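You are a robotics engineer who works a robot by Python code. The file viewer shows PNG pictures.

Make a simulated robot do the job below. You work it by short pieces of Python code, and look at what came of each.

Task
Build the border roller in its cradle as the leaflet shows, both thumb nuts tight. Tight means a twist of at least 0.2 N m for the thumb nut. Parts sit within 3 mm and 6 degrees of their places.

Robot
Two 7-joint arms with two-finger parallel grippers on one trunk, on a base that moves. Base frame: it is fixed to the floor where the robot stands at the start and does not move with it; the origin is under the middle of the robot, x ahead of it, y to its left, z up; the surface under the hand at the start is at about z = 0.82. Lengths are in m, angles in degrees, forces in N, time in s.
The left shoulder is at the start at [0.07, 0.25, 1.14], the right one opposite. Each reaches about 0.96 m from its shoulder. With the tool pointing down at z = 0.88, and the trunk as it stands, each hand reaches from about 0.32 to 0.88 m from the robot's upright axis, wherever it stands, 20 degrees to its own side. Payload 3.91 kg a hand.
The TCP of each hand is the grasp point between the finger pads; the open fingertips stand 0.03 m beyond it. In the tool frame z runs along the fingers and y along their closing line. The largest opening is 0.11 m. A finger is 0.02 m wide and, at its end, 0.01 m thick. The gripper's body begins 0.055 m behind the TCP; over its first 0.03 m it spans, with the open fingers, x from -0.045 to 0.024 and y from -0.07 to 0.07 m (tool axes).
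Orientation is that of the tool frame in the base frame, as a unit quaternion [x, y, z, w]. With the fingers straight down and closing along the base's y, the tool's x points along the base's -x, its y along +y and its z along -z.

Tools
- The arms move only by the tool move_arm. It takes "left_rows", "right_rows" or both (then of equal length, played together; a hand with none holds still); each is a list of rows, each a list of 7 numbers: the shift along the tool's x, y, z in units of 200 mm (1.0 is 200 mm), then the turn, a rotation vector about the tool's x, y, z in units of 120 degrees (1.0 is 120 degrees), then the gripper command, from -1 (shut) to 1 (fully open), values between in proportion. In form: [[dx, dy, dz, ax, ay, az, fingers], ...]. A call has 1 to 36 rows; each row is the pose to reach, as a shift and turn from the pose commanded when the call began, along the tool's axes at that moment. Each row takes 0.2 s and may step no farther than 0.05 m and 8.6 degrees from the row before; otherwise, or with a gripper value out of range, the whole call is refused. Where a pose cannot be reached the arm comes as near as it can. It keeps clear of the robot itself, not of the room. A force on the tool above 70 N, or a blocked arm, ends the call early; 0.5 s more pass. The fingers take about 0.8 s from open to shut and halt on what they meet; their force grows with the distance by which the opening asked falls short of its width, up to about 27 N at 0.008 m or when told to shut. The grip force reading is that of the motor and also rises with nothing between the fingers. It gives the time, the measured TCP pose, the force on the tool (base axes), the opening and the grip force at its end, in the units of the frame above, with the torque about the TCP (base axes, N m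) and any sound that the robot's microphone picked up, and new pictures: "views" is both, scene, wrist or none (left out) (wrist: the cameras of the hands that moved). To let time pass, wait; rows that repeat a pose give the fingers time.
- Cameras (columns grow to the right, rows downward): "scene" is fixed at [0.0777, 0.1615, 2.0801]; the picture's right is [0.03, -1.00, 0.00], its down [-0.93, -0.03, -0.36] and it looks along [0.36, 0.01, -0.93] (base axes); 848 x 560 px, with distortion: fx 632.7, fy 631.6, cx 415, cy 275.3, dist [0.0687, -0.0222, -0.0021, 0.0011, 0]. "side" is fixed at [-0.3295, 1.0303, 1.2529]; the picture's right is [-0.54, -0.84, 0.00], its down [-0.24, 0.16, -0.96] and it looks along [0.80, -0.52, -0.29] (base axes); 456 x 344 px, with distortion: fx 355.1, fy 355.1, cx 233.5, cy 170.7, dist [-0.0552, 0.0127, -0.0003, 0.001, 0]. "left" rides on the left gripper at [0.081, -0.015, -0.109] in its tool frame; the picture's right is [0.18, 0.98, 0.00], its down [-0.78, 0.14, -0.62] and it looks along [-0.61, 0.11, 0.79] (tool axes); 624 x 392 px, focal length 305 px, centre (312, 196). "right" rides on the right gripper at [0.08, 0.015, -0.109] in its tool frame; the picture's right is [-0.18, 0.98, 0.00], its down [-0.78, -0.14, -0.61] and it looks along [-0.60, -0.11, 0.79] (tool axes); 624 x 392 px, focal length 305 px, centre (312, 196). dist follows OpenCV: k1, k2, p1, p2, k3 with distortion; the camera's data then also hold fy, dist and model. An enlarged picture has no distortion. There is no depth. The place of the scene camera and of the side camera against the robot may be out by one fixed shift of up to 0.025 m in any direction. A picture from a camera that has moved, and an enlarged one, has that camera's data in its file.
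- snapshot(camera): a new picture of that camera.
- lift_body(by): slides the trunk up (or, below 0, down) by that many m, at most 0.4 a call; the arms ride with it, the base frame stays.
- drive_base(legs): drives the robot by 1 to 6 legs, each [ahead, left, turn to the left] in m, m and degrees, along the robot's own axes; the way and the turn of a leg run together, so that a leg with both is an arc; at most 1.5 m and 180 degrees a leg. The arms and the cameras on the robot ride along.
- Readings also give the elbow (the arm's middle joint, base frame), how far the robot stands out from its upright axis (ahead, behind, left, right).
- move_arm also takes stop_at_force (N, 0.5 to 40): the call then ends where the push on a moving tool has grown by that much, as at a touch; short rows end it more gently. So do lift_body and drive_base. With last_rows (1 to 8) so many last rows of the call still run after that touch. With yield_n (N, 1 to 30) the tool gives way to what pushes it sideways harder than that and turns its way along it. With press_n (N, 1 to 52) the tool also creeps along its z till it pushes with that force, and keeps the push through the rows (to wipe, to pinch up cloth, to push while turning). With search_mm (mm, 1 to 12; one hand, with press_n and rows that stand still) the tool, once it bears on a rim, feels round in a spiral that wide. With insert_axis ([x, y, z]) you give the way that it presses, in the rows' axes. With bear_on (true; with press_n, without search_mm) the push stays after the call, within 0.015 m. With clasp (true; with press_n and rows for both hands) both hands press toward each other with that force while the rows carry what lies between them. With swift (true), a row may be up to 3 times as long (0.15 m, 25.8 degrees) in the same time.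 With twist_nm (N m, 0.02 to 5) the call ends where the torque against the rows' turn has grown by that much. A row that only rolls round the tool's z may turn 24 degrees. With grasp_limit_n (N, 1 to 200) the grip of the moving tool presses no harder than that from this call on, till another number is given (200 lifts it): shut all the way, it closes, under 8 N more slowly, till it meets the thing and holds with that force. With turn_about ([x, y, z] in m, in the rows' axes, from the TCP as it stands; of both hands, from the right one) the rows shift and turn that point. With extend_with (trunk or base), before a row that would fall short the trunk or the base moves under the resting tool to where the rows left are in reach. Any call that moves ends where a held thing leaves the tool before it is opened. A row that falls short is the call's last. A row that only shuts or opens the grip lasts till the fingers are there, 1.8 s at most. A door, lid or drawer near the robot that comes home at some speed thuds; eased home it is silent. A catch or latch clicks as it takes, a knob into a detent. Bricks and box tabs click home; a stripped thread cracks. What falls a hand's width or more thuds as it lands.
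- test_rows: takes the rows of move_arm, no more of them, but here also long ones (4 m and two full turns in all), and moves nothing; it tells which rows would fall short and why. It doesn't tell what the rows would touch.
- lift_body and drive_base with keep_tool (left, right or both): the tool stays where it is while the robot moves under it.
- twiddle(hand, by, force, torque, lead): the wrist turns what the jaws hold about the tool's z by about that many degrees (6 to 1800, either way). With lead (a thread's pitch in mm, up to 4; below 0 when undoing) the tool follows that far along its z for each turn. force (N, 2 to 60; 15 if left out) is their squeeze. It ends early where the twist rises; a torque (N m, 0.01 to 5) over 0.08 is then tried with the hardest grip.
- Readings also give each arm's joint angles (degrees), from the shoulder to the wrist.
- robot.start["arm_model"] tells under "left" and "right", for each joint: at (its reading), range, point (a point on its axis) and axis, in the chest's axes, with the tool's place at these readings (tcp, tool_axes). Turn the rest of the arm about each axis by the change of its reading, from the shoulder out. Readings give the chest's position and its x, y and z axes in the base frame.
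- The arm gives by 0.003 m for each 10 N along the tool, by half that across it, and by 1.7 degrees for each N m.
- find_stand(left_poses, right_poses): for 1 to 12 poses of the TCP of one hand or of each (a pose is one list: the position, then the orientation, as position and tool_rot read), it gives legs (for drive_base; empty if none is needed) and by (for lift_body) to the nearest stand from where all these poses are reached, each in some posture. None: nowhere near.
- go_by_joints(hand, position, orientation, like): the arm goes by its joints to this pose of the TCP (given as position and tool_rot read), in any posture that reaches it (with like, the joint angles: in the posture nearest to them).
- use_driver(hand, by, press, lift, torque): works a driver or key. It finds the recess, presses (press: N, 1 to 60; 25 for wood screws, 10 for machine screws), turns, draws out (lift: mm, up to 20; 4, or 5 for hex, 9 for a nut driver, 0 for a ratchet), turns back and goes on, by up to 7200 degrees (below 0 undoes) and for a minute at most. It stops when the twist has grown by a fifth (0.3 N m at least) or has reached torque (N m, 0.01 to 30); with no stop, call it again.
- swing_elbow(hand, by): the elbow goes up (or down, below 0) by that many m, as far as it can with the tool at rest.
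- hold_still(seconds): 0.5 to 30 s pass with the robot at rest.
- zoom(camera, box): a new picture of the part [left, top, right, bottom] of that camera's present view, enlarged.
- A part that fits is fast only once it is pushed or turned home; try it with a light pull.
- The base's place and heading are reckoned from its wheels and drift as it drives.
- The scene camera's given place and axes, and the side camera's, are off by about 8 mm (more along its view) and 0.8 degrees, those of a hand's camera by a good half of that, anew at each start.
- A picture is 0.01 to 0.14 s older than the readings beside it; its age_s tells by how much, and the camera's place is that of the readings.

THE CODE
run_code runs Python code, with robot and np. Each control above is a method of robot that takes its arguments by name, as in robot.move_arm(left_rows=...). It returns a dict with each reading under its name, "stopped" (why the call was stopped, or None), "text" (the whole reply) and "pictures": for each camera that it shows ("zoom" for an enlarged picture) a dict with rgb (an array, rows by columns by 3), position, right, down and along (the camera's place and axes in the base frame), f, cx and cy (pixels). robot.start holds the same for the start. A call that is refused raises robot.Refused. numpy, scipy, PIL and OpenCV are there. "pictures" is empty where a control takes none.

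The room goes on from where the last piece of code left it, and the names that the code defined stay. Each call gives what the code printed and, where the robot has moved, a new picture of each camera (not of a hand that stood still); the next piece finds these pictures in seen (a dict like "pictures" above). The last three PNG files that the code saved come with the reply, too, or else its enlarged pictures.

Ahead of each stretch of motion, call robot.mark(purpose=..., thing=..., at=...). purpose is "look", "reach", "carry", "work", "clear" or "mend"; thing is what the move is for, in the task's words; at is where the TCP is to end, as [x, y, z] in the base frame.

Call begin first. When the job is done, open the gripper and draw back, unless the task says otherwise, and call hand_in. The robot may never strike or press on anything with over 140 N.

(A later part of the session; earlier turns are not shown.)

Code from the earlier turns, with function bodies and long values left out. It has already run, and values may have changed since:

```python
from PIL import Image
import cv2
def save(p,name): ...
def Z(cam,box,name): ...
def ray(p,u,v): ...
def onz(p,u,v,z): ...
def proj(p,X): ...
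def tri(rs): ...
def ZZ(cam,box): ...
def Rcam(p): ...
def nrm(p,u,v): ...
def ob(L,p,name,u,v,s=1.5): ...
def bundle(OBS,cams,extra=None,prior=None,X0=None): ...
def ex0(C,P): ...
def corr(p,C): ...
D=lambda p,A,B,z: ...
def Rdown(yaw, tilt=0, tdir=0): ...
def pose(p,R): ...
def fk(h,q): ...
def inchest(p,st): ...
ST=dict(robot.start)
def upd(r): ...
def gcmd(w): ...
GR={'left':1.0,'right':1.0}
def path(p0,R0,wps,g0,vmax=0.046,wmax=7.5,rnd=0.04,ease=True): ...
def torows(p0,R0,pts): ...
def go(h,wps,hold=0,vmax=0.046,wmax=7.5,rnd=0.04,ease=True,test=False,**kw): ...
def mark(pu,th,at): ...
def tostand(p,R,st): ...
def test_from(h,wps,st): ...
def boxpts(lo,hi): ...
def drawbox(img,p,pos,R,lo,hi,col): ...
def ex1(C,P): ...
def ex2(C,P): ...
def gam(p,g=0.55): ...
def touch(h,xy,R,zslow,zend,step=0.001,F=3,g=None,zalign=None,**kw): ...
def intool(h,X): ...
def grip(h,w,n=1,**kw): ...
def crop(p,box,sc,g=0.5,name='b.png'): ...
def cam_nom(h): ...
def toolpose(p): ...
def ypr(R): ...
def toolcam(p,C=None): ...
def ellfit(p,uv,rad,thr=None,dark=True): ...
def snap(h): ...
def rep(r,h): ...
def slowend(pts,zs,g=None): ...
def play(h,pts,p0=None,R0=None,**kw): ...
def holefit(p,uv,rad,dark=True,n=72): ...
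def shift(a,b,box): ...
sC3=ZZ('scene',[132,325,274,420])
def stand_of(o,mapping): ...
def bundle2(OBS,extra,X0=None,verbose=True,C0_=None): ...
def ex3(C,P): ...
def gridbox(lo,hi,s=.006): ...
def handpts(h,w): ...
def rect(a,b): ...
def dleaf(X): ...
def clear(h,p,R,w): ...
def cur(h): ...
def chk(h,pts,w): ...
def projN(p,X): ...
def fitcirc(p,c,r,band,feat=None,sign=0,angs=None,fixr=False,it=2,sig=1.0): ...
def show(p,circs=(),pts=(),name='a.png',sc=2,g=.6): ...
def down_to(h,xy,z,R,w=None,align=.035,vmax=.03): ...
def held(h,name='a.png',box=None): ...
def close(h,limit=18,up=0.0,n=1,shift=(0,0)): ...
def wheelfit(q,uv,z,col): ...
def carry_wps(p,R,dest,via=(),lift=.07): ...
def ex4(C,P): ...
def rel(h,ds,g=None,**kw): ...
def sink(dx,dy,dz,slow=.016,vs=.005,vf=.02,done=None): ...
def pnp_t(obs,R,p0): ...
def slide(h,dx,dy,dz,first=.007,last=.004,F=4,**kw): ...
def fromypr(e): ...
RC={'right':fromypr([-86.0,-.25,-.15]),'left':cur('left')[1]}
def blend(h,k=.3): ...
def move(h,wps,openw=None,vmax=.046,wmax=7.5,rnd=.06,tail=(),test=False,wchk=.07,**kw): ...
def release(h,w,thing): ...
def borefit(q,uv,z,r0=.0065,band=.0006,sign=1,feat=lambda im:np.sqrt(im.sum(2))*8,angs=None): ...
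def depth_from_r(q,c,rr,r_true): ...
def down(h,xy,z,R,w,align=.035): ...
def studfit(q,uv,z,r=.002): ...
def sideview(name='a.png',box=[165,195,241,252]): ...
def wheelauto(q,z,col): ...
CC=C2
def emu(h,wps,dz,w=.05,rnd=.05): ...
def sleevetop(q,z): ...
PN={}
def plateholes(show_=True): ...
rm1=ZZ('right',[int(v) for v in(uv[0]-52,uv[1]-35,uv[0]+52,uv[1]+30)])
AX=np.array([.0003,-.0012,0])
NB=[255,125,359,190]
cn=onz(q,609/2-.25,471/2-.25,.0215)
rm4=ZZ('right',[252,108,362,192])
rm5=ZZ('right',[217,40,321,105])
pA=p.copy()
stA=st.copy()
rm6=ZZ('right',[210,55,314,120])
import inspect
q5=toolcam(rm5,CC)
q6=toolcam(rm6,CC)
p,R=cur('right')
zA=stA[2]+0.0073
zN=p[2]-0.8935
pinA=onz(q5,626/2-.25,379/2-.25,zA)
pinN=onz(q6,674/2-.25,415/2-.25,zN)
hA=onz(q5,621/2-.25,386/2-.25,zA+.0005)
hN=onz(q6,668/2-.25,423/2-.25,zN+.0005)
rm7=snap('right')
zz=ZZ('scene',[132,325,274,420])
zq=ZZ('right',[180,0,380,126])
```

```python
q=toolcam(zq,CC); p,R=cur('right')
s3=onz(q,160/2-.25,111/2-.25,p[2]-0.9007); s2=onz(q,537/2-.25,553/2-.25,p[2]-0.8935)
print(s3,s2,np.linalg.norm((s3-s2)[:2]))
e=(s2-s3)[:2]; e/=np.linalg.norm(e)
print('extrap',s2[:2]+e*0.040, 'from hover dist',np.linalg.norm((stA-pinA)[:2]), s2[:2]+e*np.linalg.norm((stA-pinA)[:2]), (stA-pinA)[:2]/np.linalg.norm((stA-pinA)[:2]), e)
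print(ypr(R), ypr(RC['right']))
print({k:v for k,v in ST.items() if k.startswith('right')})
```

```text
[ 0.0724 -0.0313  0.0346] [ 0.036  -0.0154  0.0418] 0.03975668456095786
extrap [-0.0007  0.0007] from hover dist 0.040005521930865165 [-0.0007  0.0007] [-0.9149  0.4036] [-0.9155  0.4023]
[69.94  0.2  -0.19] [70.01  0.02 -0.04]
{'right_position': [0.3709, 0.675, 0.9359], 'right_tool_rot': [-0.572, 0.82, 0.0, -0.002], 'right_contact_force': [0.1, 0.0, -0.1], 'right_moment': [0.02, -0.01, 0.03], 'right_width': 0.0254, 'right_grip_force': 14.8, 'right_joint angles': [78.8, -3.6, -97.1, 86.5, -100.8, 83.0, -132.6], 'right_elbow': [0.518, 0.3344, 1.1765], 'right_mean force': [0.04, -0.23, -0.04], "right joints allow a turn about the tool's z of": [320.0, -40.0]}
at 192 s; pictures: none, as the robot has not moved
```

```python
p,R=cur('right'); mark('carry','first thumb nut',p+R.apply([-.001,.002,.005]))
ds=[(-.001,.002,.0008),(-.001,.002,.002)]+[(-.001,.002,z) for z in np.arange(.003,.0085,.001)]
r=rel('right',ds,stop_at_force=3)
print(r['text'])
rm8=ZZ('right',[180,0,380,126]); rm9=ZZ('right',NB)
show(toolcam(rm8,CC),name='a.png'); show(toolcam(rm9,CC),name='c.png'); sv=sideview('b.png')
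```

```text
right t 194.3 p [0.3671 0.6788 0.9296] ypr [69.96 -0.09 -0.27] | read [0.3671, 0.6778, 0.93] F [2.0, -1.6, 1.5] M [-0.03, -0.04, 0.03] w 0.0254 g 15.5
   q [78.4, -4.2, -97.7, 85.7, -101.3, 82.6, -132.5] elbow [0.5136, 0.341, 1.1748] chest [0.0181, 0.3258, 1.256]
    ["right joints allow a turn about the tool's z of: [320.0, -40.0]", "stopped in row 8 (right hand): the force on the tool changed by as much as was asked; the commanded pose now lies on the row's line, as far along as the tool got"]
time_s: 194.3
left_position: [0.3843, 0.9405, 1.0275]
left_tool_rot: [0.685, 0.728, 0.002, -0.001]
left_contact_force: [0.9, 0.2, 0.0]
left_moment: [0.0, -0.01, 0.01]
left_width: 0.0501
left_grip_force: 0.0
left_joint angles: [80.6, 60.5, -82.6, 95.5, 84.9, -89.5, -77.6]
left_elbow: [0.0147, 0.9715, 1.2241]
right_position: [0.3671, 0.6778, 0.93]
right_tool_rot: [-0.573, 0.82, -0.001, -0.001]
right_contact_force: [2.0, -1.6, 1.5]
right_moment: [-0.03, -0.04, 0.03]
right_width: 0.0254
right_grip_force: 15.5
right_joint angles: [78.4, -4.2, -97.7, 85.7, -101.3, 82.6, -132.5]
right_elbow: [0.5136, 0.341, 1.1748]
right joints allow a turn about the tool's z of: [320.0, -40.0]
trunk travel left (down, up): [-0.692, 0.248]
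robot x, y, heading: [0.0161, 0.3243, 25.6]
stands out: [0.663, 0.29, 0.666, 0.311]
chest position: [0.0181, 0.3258, 1.256]
chest axes: [[0.9001, 0.4356, -0.0041], [-0.4356, 0.9001, -0.0019], [0.0029, 0.0035, 1.0]]
stopped in row 8 (right hand): the force on the tool changed by as much as was asked; the commanded pose now lies on the row's line, as far along as the tool got
at 194 s; pictures: scene, right, side, a.png, c.png, b.png
```

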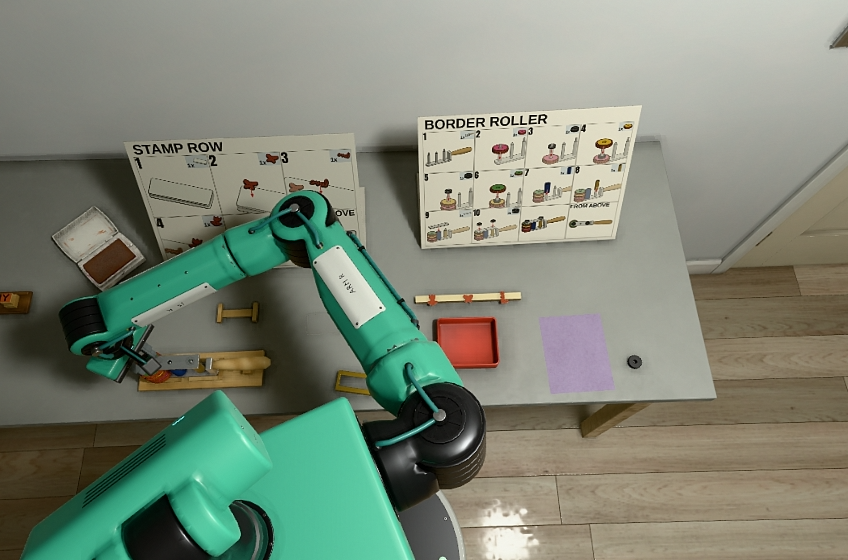

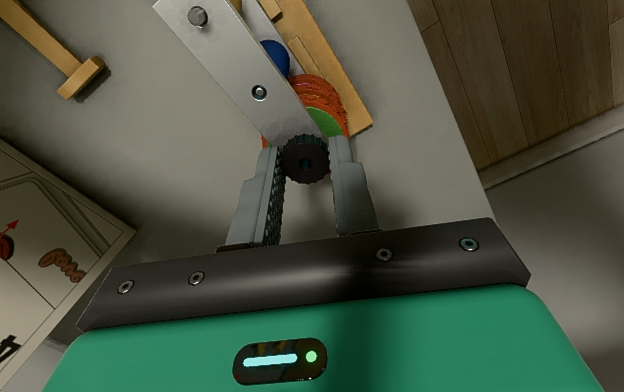

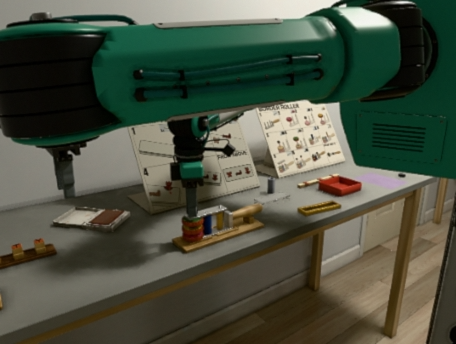

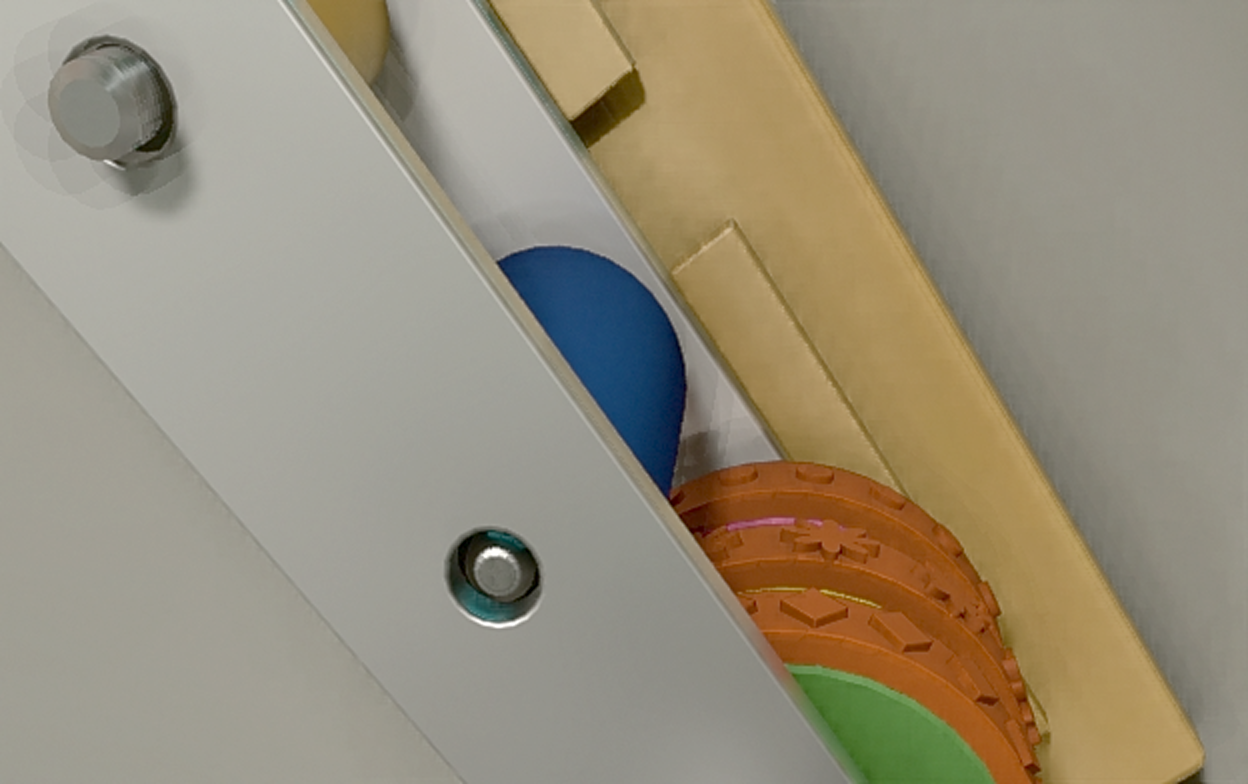

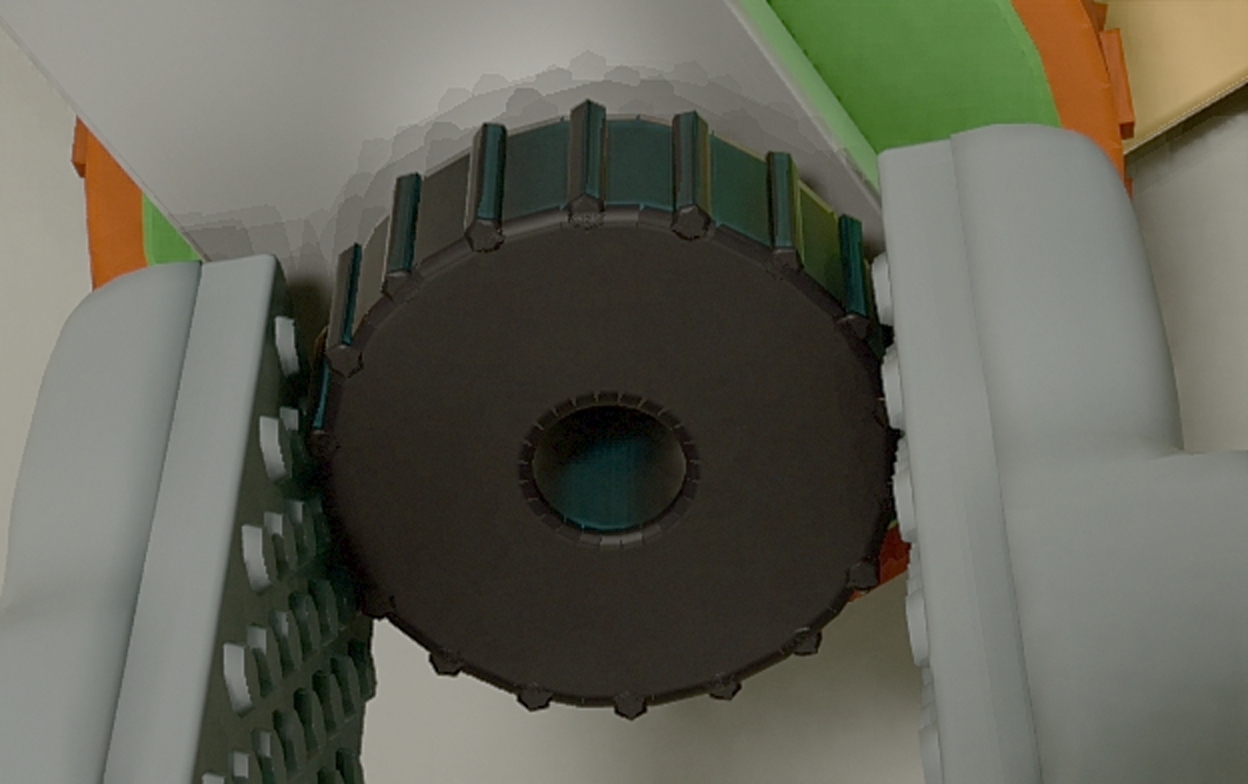

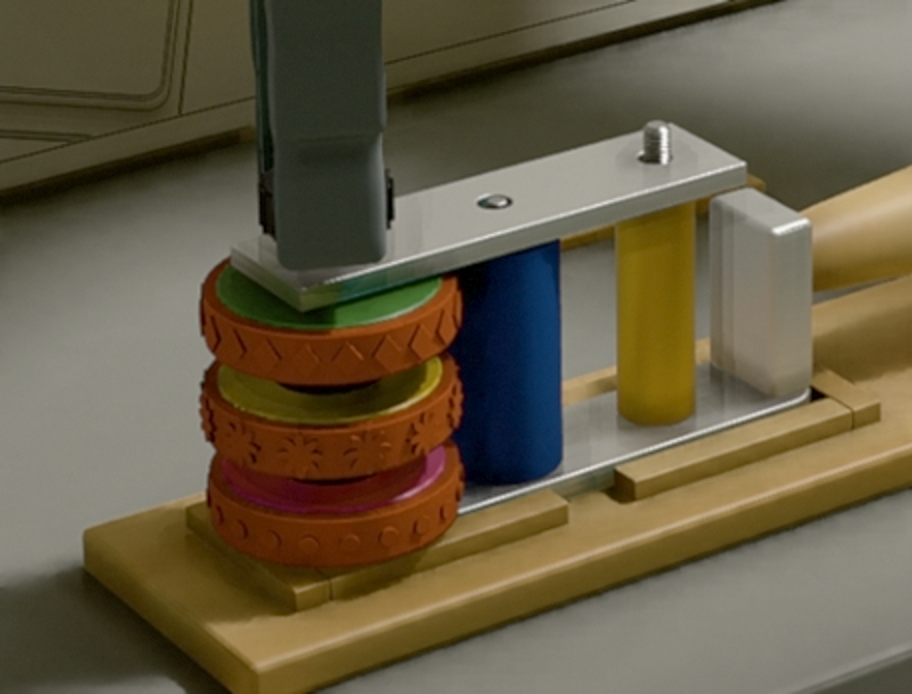

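```python
q=toolcam(rm8,CC); p,R=cur('right')
s3=onz(q,89/2-.25,114/2-.25,p[2]-0.9007); s2=onz(q,500/2-.25,572/2-.25,p[2]-0.8935)
e=(s2-s3)[:2]; print(np.linalg.norm(e)); e/=np.linalg.norm(e)
print('stud',s2[:2]+e*0.040)
zc=ZZ('scene',[132,325,274,420]); print(shift(sC3,zc,(600,300,790,380)))
Image.fromarray(zc['rgb']).save('c.png')
print(R.inv().apply(ST['right_contact_force']))
help(robot.twiddle)
```

```text
0.04033995384418205
stud [ 0.0004 -0.001 ]
[-0.17  0.58  0.82]
[ 0.8237 -2.4318 -1.4892]
Help on function call in module __main__:

call(**given)
at 194 s; pictures: c.png
```

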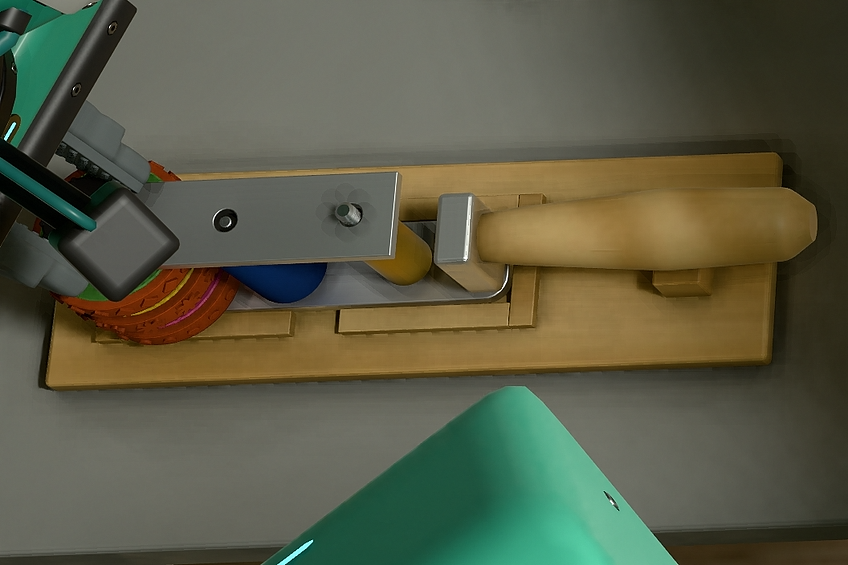

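```python
p,R=cur('right'); mark('work','first thumb nut',p+np.array([.0009,-.0007,-.005]))
angs=[8]+list(range(28,249,20))
rows=[[.00035/.2,-.0011/.2,0,0,0,a/120,-1] for a in angs]
print(robot.test_rows(right_rows=rows)['text'])
r=upd(robot.move_arm(right_rows=rows,press_n=4,twist_nm=0.12)); RC['right']=cur('right')[1]; rep(r,'right')
rm9=ZZ('right',NB); show(toolcam(rm9,CC),name='a.png'); sv=sideview('b.png')
zc=ZZ('scene',[132,325,274,420]); print(shift(sC3,zc,(600,300,790,380))); Image.fromarray(zc['rgb']).save('c.png')
```

```text
every row is in reach
right t 197.4 p [0.3687 0.6769 0.9278] ypr [-177.94    0.15   -0.12] | read [0.3678, 0.6766, 0.9283] F [-2.4, -1.6, 2.3] M [0.02, 0.14, -0.01] w 0.0254 g 15.7
   q [61.4, -4.4, -79.3, 85.9, -119.8, 99.4, 108.9] elbow [0.4793, 0.3251, 1.0672] chest [0.0175, 0.3257, 1.256]
    ["right joints allow a turn about the tool's z of: [80.0, -280.0]"]
[-0.18  0.17  0.91]
at 197 s; pictures: scene, right, side, a.png, b.png, c.png
```

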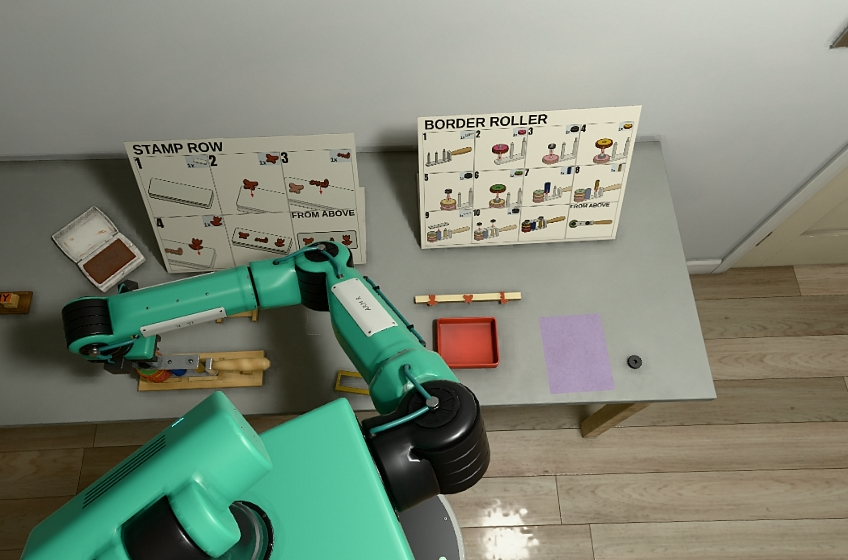

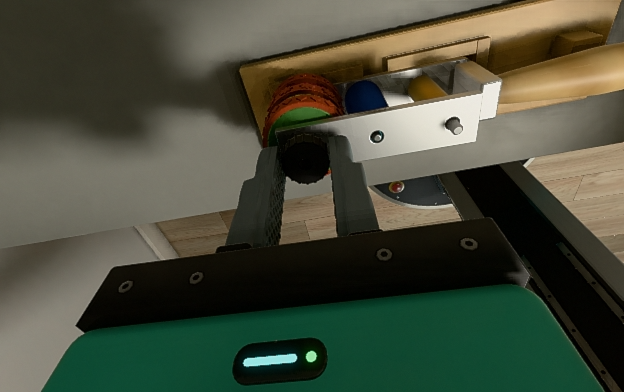

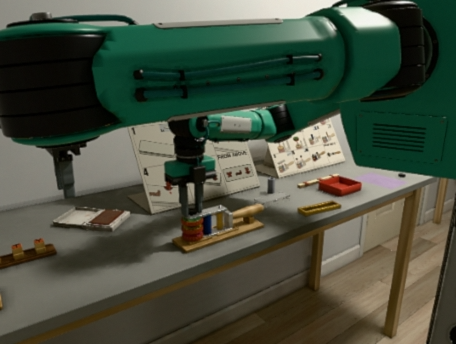

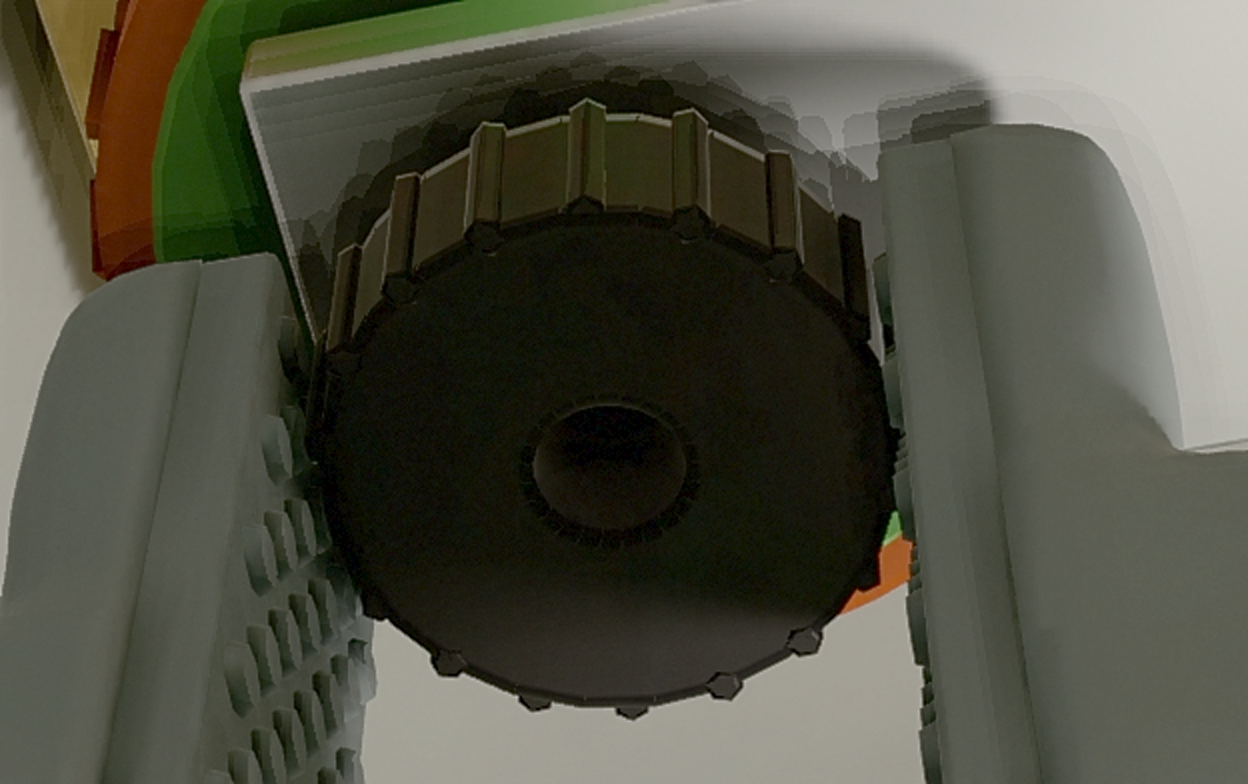

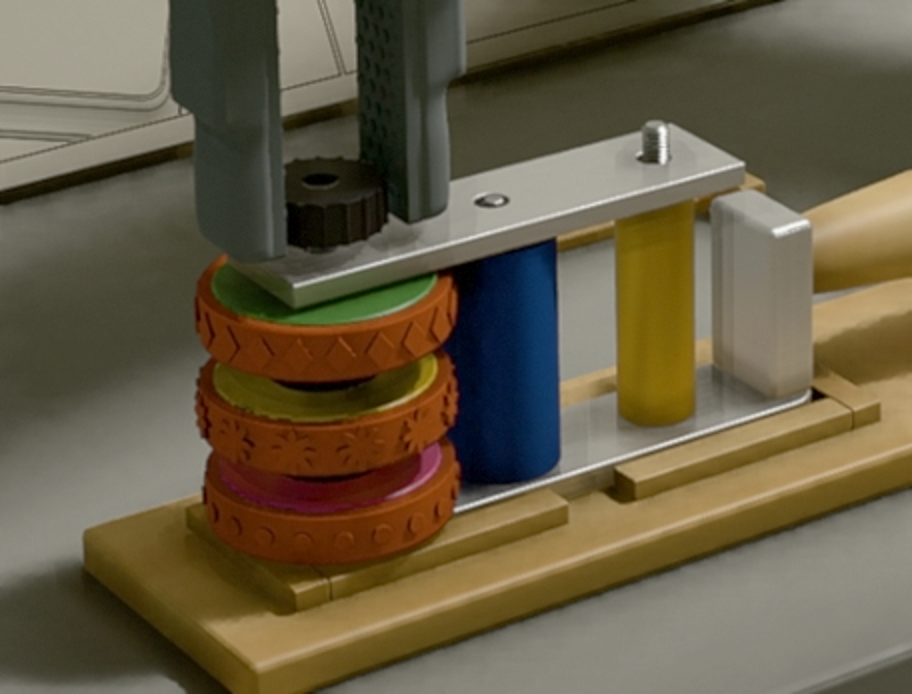

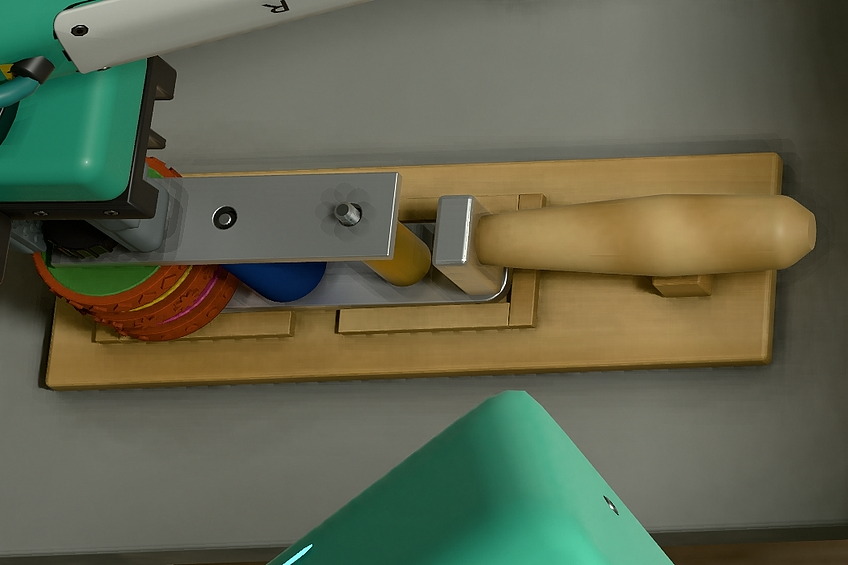

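```python
svA=sv
r=rel('right',[(-.0003,.0008,0)],grasp_limit_n=200)
r=upd(robot.twiddle(hand='right',by=720,force=12,torque=0.3,lead=1.0)); RC['right']=cur('right')[1]; print(r['text'])
rm9=ZZ('right',NB); show(toolcam(rm9,CC),name='a.png'); sv=sideview('b.png')
zc=ZZ('scene',[132,325,274,420]); print(shift(sC3,zc,(600,300,790,380))); Image.fromarray(zc['rgb']).save('c.png')
```

```text
right t 198.2 p [0.3683 0.677  0.9278] ypr [-178.06   -0.01    0.05] | read [0.3674, 0.6765, 0.9282] F [-1.2, 2.6, 2.3] M [0.02, 0.06, 0.03] w 0.0253 g 25.9
   q [61.4, -4.4, -79.3, 86.1, -120.0, 99.4, 109.2] elbow [0.479, 0.3231, 1.0687] chest [0.0173, 0.3255, 1.2562]
    ["right joints allow a turn about the tool's z of: [80.0, -280.0]"]
time_s: 243.9
left_position: [0.3841, 0.9406, 1.0275]
left_tool_rot: [0.685, 0.728, 0.002, -0.001]
left_contact_force: [0.0, -0.3, 0.3]
left_mean force: [-0.09, 0.12, -0.26]
left_moment: [0.03, 0.0, -0.01]
left_width: 0.0501
left_grip_force: 0.0
left_joint angles: [80.6, 60.5, -82.6, 95.5, 84.9, -89.5, -77.6]
left_elbow: [0.0147, 0.9715, 1.2241]
right_position: [0.3696, 0.6767, 0.928]
right_tool_rot: [1.0, 0.013, -0.001, 0.005]
right_contact_force: [-0.5, 0.5, 0.3]
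right_mean force: [0.21, 0.02, -0.07]
right_moment: [0.0, 0.02, 0.02]
right_width: 0.0409
right_grip_force: 0.1
right_joint angles: [70.2, -3.6, -89.0, 85.8, -109.7, 90.9, 113.4]
right_elbow: [0.5028, 0.33, 1.1246]
trunk travel left (down, up): [-0.692, 0.248]
robot x, y, heading: [0.0161, 0.3243, 25.6]
stands out: [0.663, 0.29, 0.666, 0.31]
chest position: [0.0178, 0.3253, 1.2561]
chest axes: [[0.9001, 0.4357, -0.004], [-0.4357, 0.9001, -0.002], [0.0027, 0.0036, 1.0]]
fingers rolled: 720.0
strokes: 5
[-0.12  0.31  0.86]
at 244 s; pictures: scene, right, side, a.png, b.png, c.png
```

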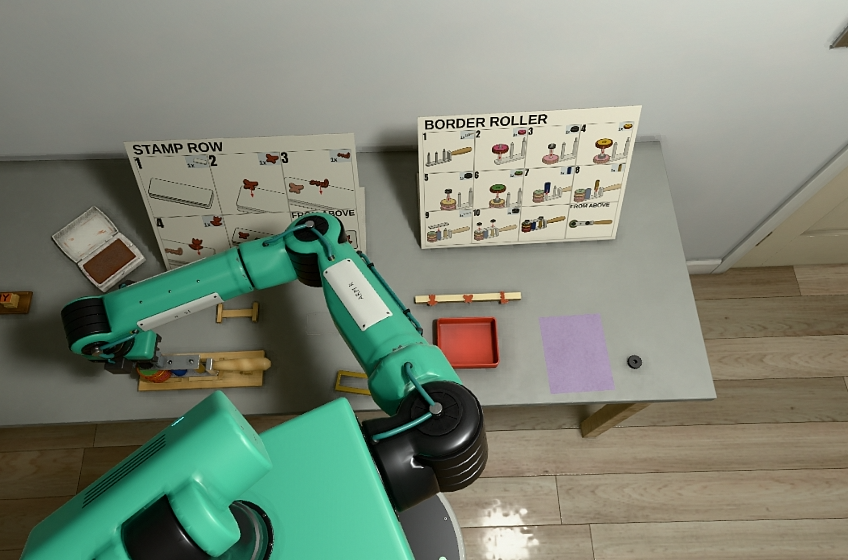

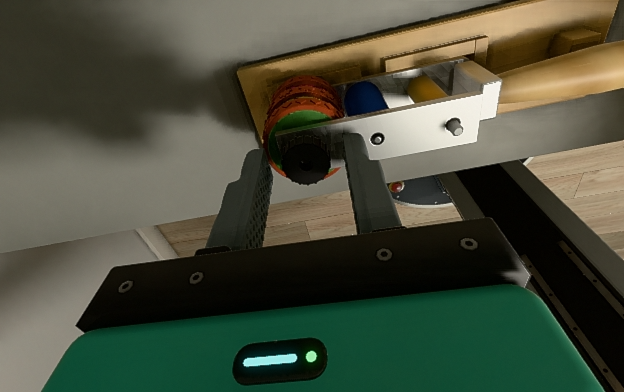

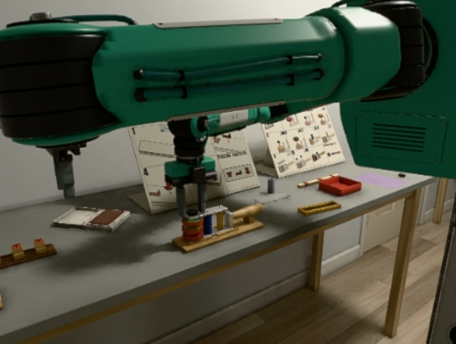

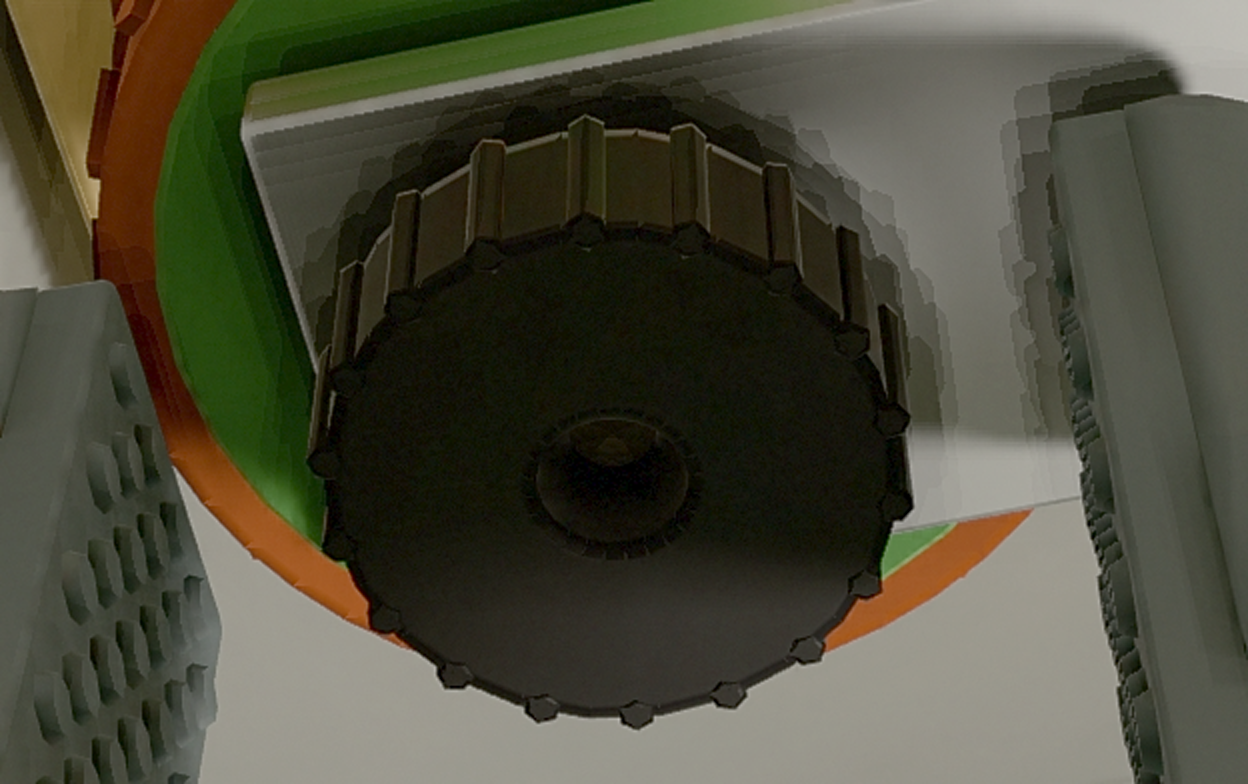

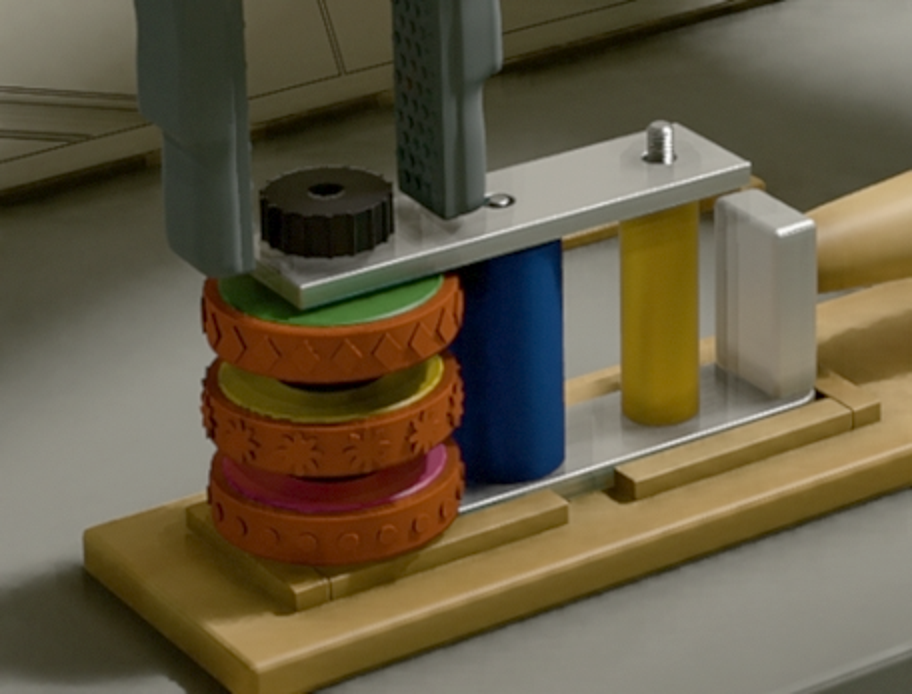

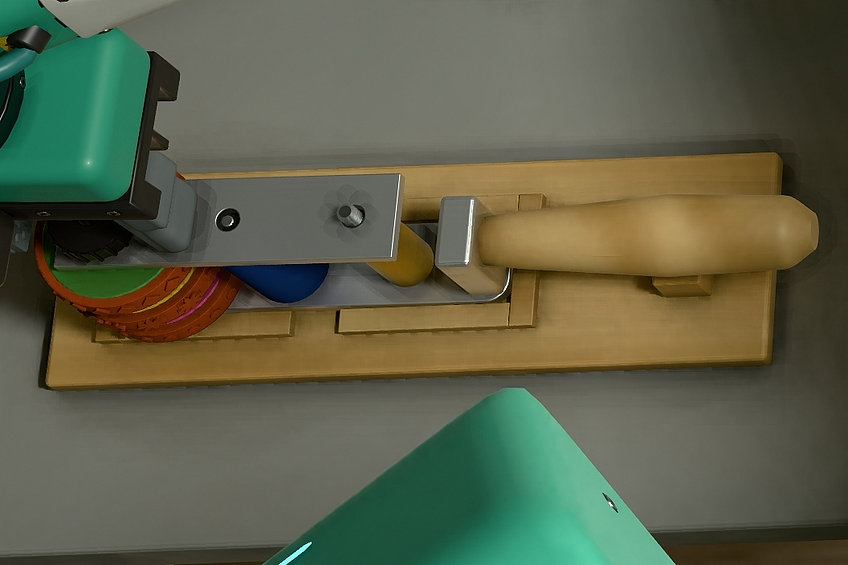

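```python
svB=sv
r=upd(robot.twiddle(hand='right',by=1080,force=12,torque=0.3,lead=1.0)); RC['right']=cur('right')[1]; print(r['text'])
rm9=ZZ('right',NB); show(toolcam(rm9,CC),name='a.png'); sv=sideview('b.png')
zc=ZZ('scene',[132,325,274,420]); print(shift(sC3,zc,(600,300,790,380))); Image.fromarray(zc['rgb']).save('c.png')
```

```text
time_s: 287.0
left_position: [0.3842, 0.9406, 1.0275]
left_tool_rot: [0.685, 0.728, 0.002, -0.001]
left_contact_force: [0.0, -0.2, 0.9]
left_mean force: [-0.17, -0.01, 0.05]
left_moment: [0.02, 0.0, -0.03]
left_width: 0.0501
left_grip_force: 0.1
left_joint angles: [80.6, 60.5, -82.6, 95.5, 84.9, -89.5, -77.6]
left_elbow: [0.0147, 0.9715, 1.2241]
right_position: [0.3694, 0.6769, 0.9277]
right_tool_rot: [0.98, -0.197, -0.006, 0.003]
right_contact_force: [0.1, 0.4, -0.6]
right_mean force: [-0.26, -0.25, -0.11]
right_moment: [-0.01, -0.03, 0.02]
right_width: 0.0403
right_grip_force: 0.1
right_joint angles: [71.2, -3.3, -90.1, 85.7, -108.4, 89.3, 137.6]
right_elbow: [0.5058, 0.3288, 1.1285]
trunk travel left (down, up): [-0.692, 0.248]
robot x, y, heading: [0.0161, 0.3243, 25.6]
stands out: [0.663, 0.29, 0.666, 0.31]
chest position: [0.0178, 0.3253, 1.2561]
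chest axes: [[0.9001, 0.4357, -0.004], [-0.4357, 0.9001, -0.0021], [0.0027, 0.0036, 1.0]]
fingers rolled: 560.0
strokes: 5
stopped: the twist at the wrist rose to the torque asked for
[-0.12  0.32  0.86]
at 287 s; pictures: scene, right, side, a.png, b.png, c.png
```

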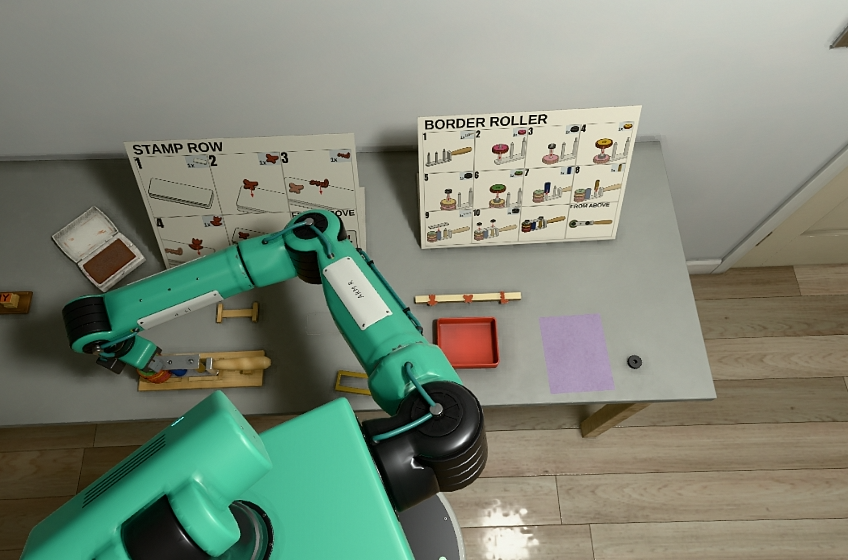

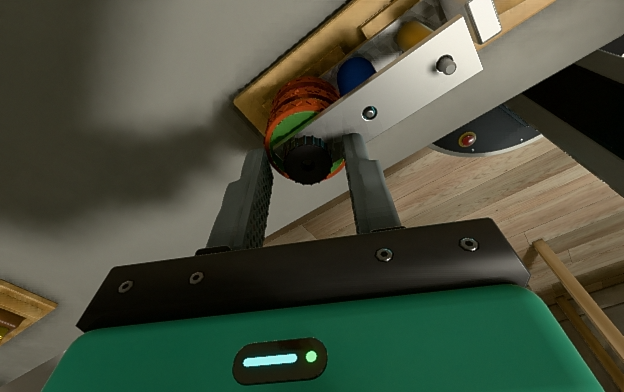

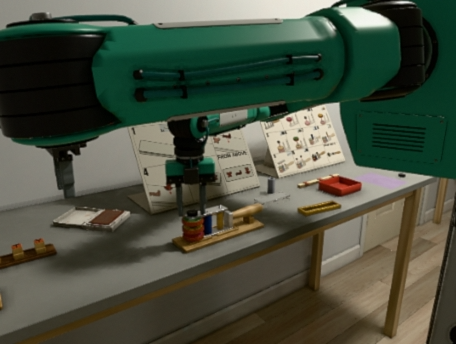

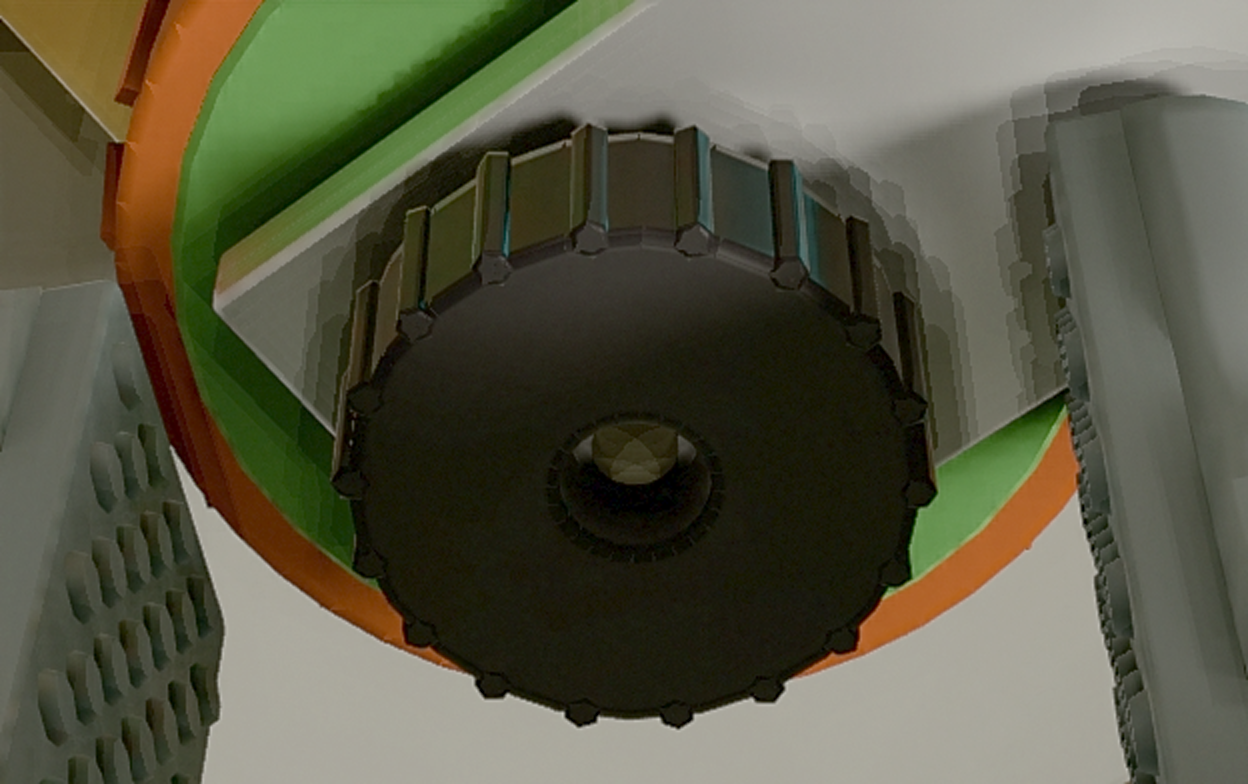

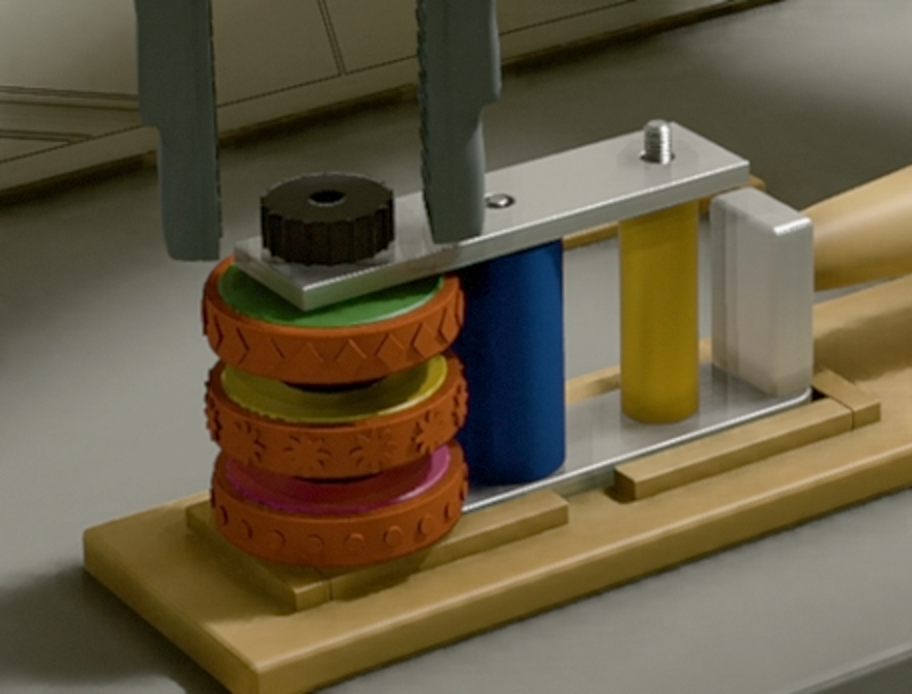

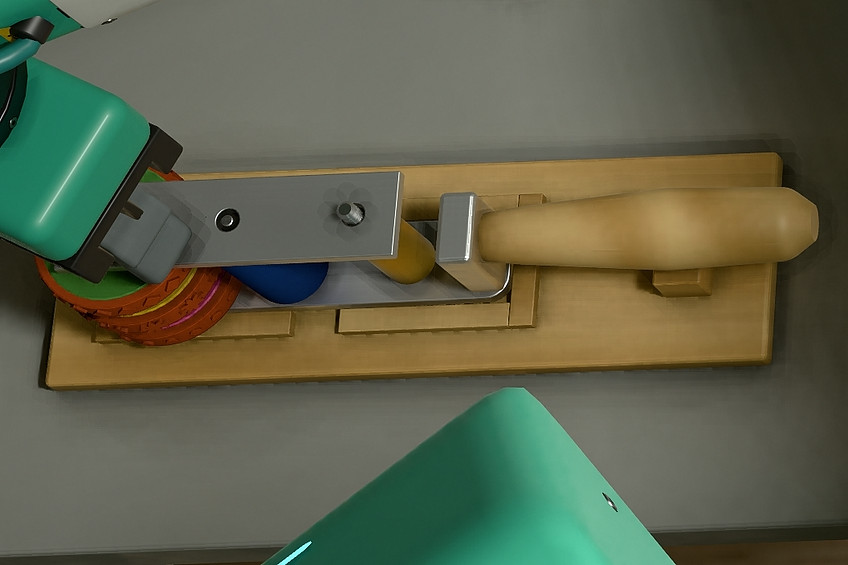

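```python
GR['right']=gcmd(0.0403)
z1=ZZ('side',[176,200,214,228]); z2=ZZ('side',[388,165,414,185])
a=cv2.resize(gam(z1,.5),(912,672),interpolation=cv2.INTER_CUBIC); Image.fromarray(a).save('a.png')
print(z1['rgb'].shape,z2['rgb'].shape)
z3=ZZ('scene',[468,200,570,250]); Image.fromarray(cv2.resize(z3['rgb'],None,fx=1.5,fy=1.5,interpolation=cv2.INTER_CUBIC)).save('b.png')
show(toolcam(rm1,CC),name='c.png',g=.5)
```

```text
(347, 456, 3) (347, 456, 3)
at 287 s; pictures: a.png, b.png, c.png
```

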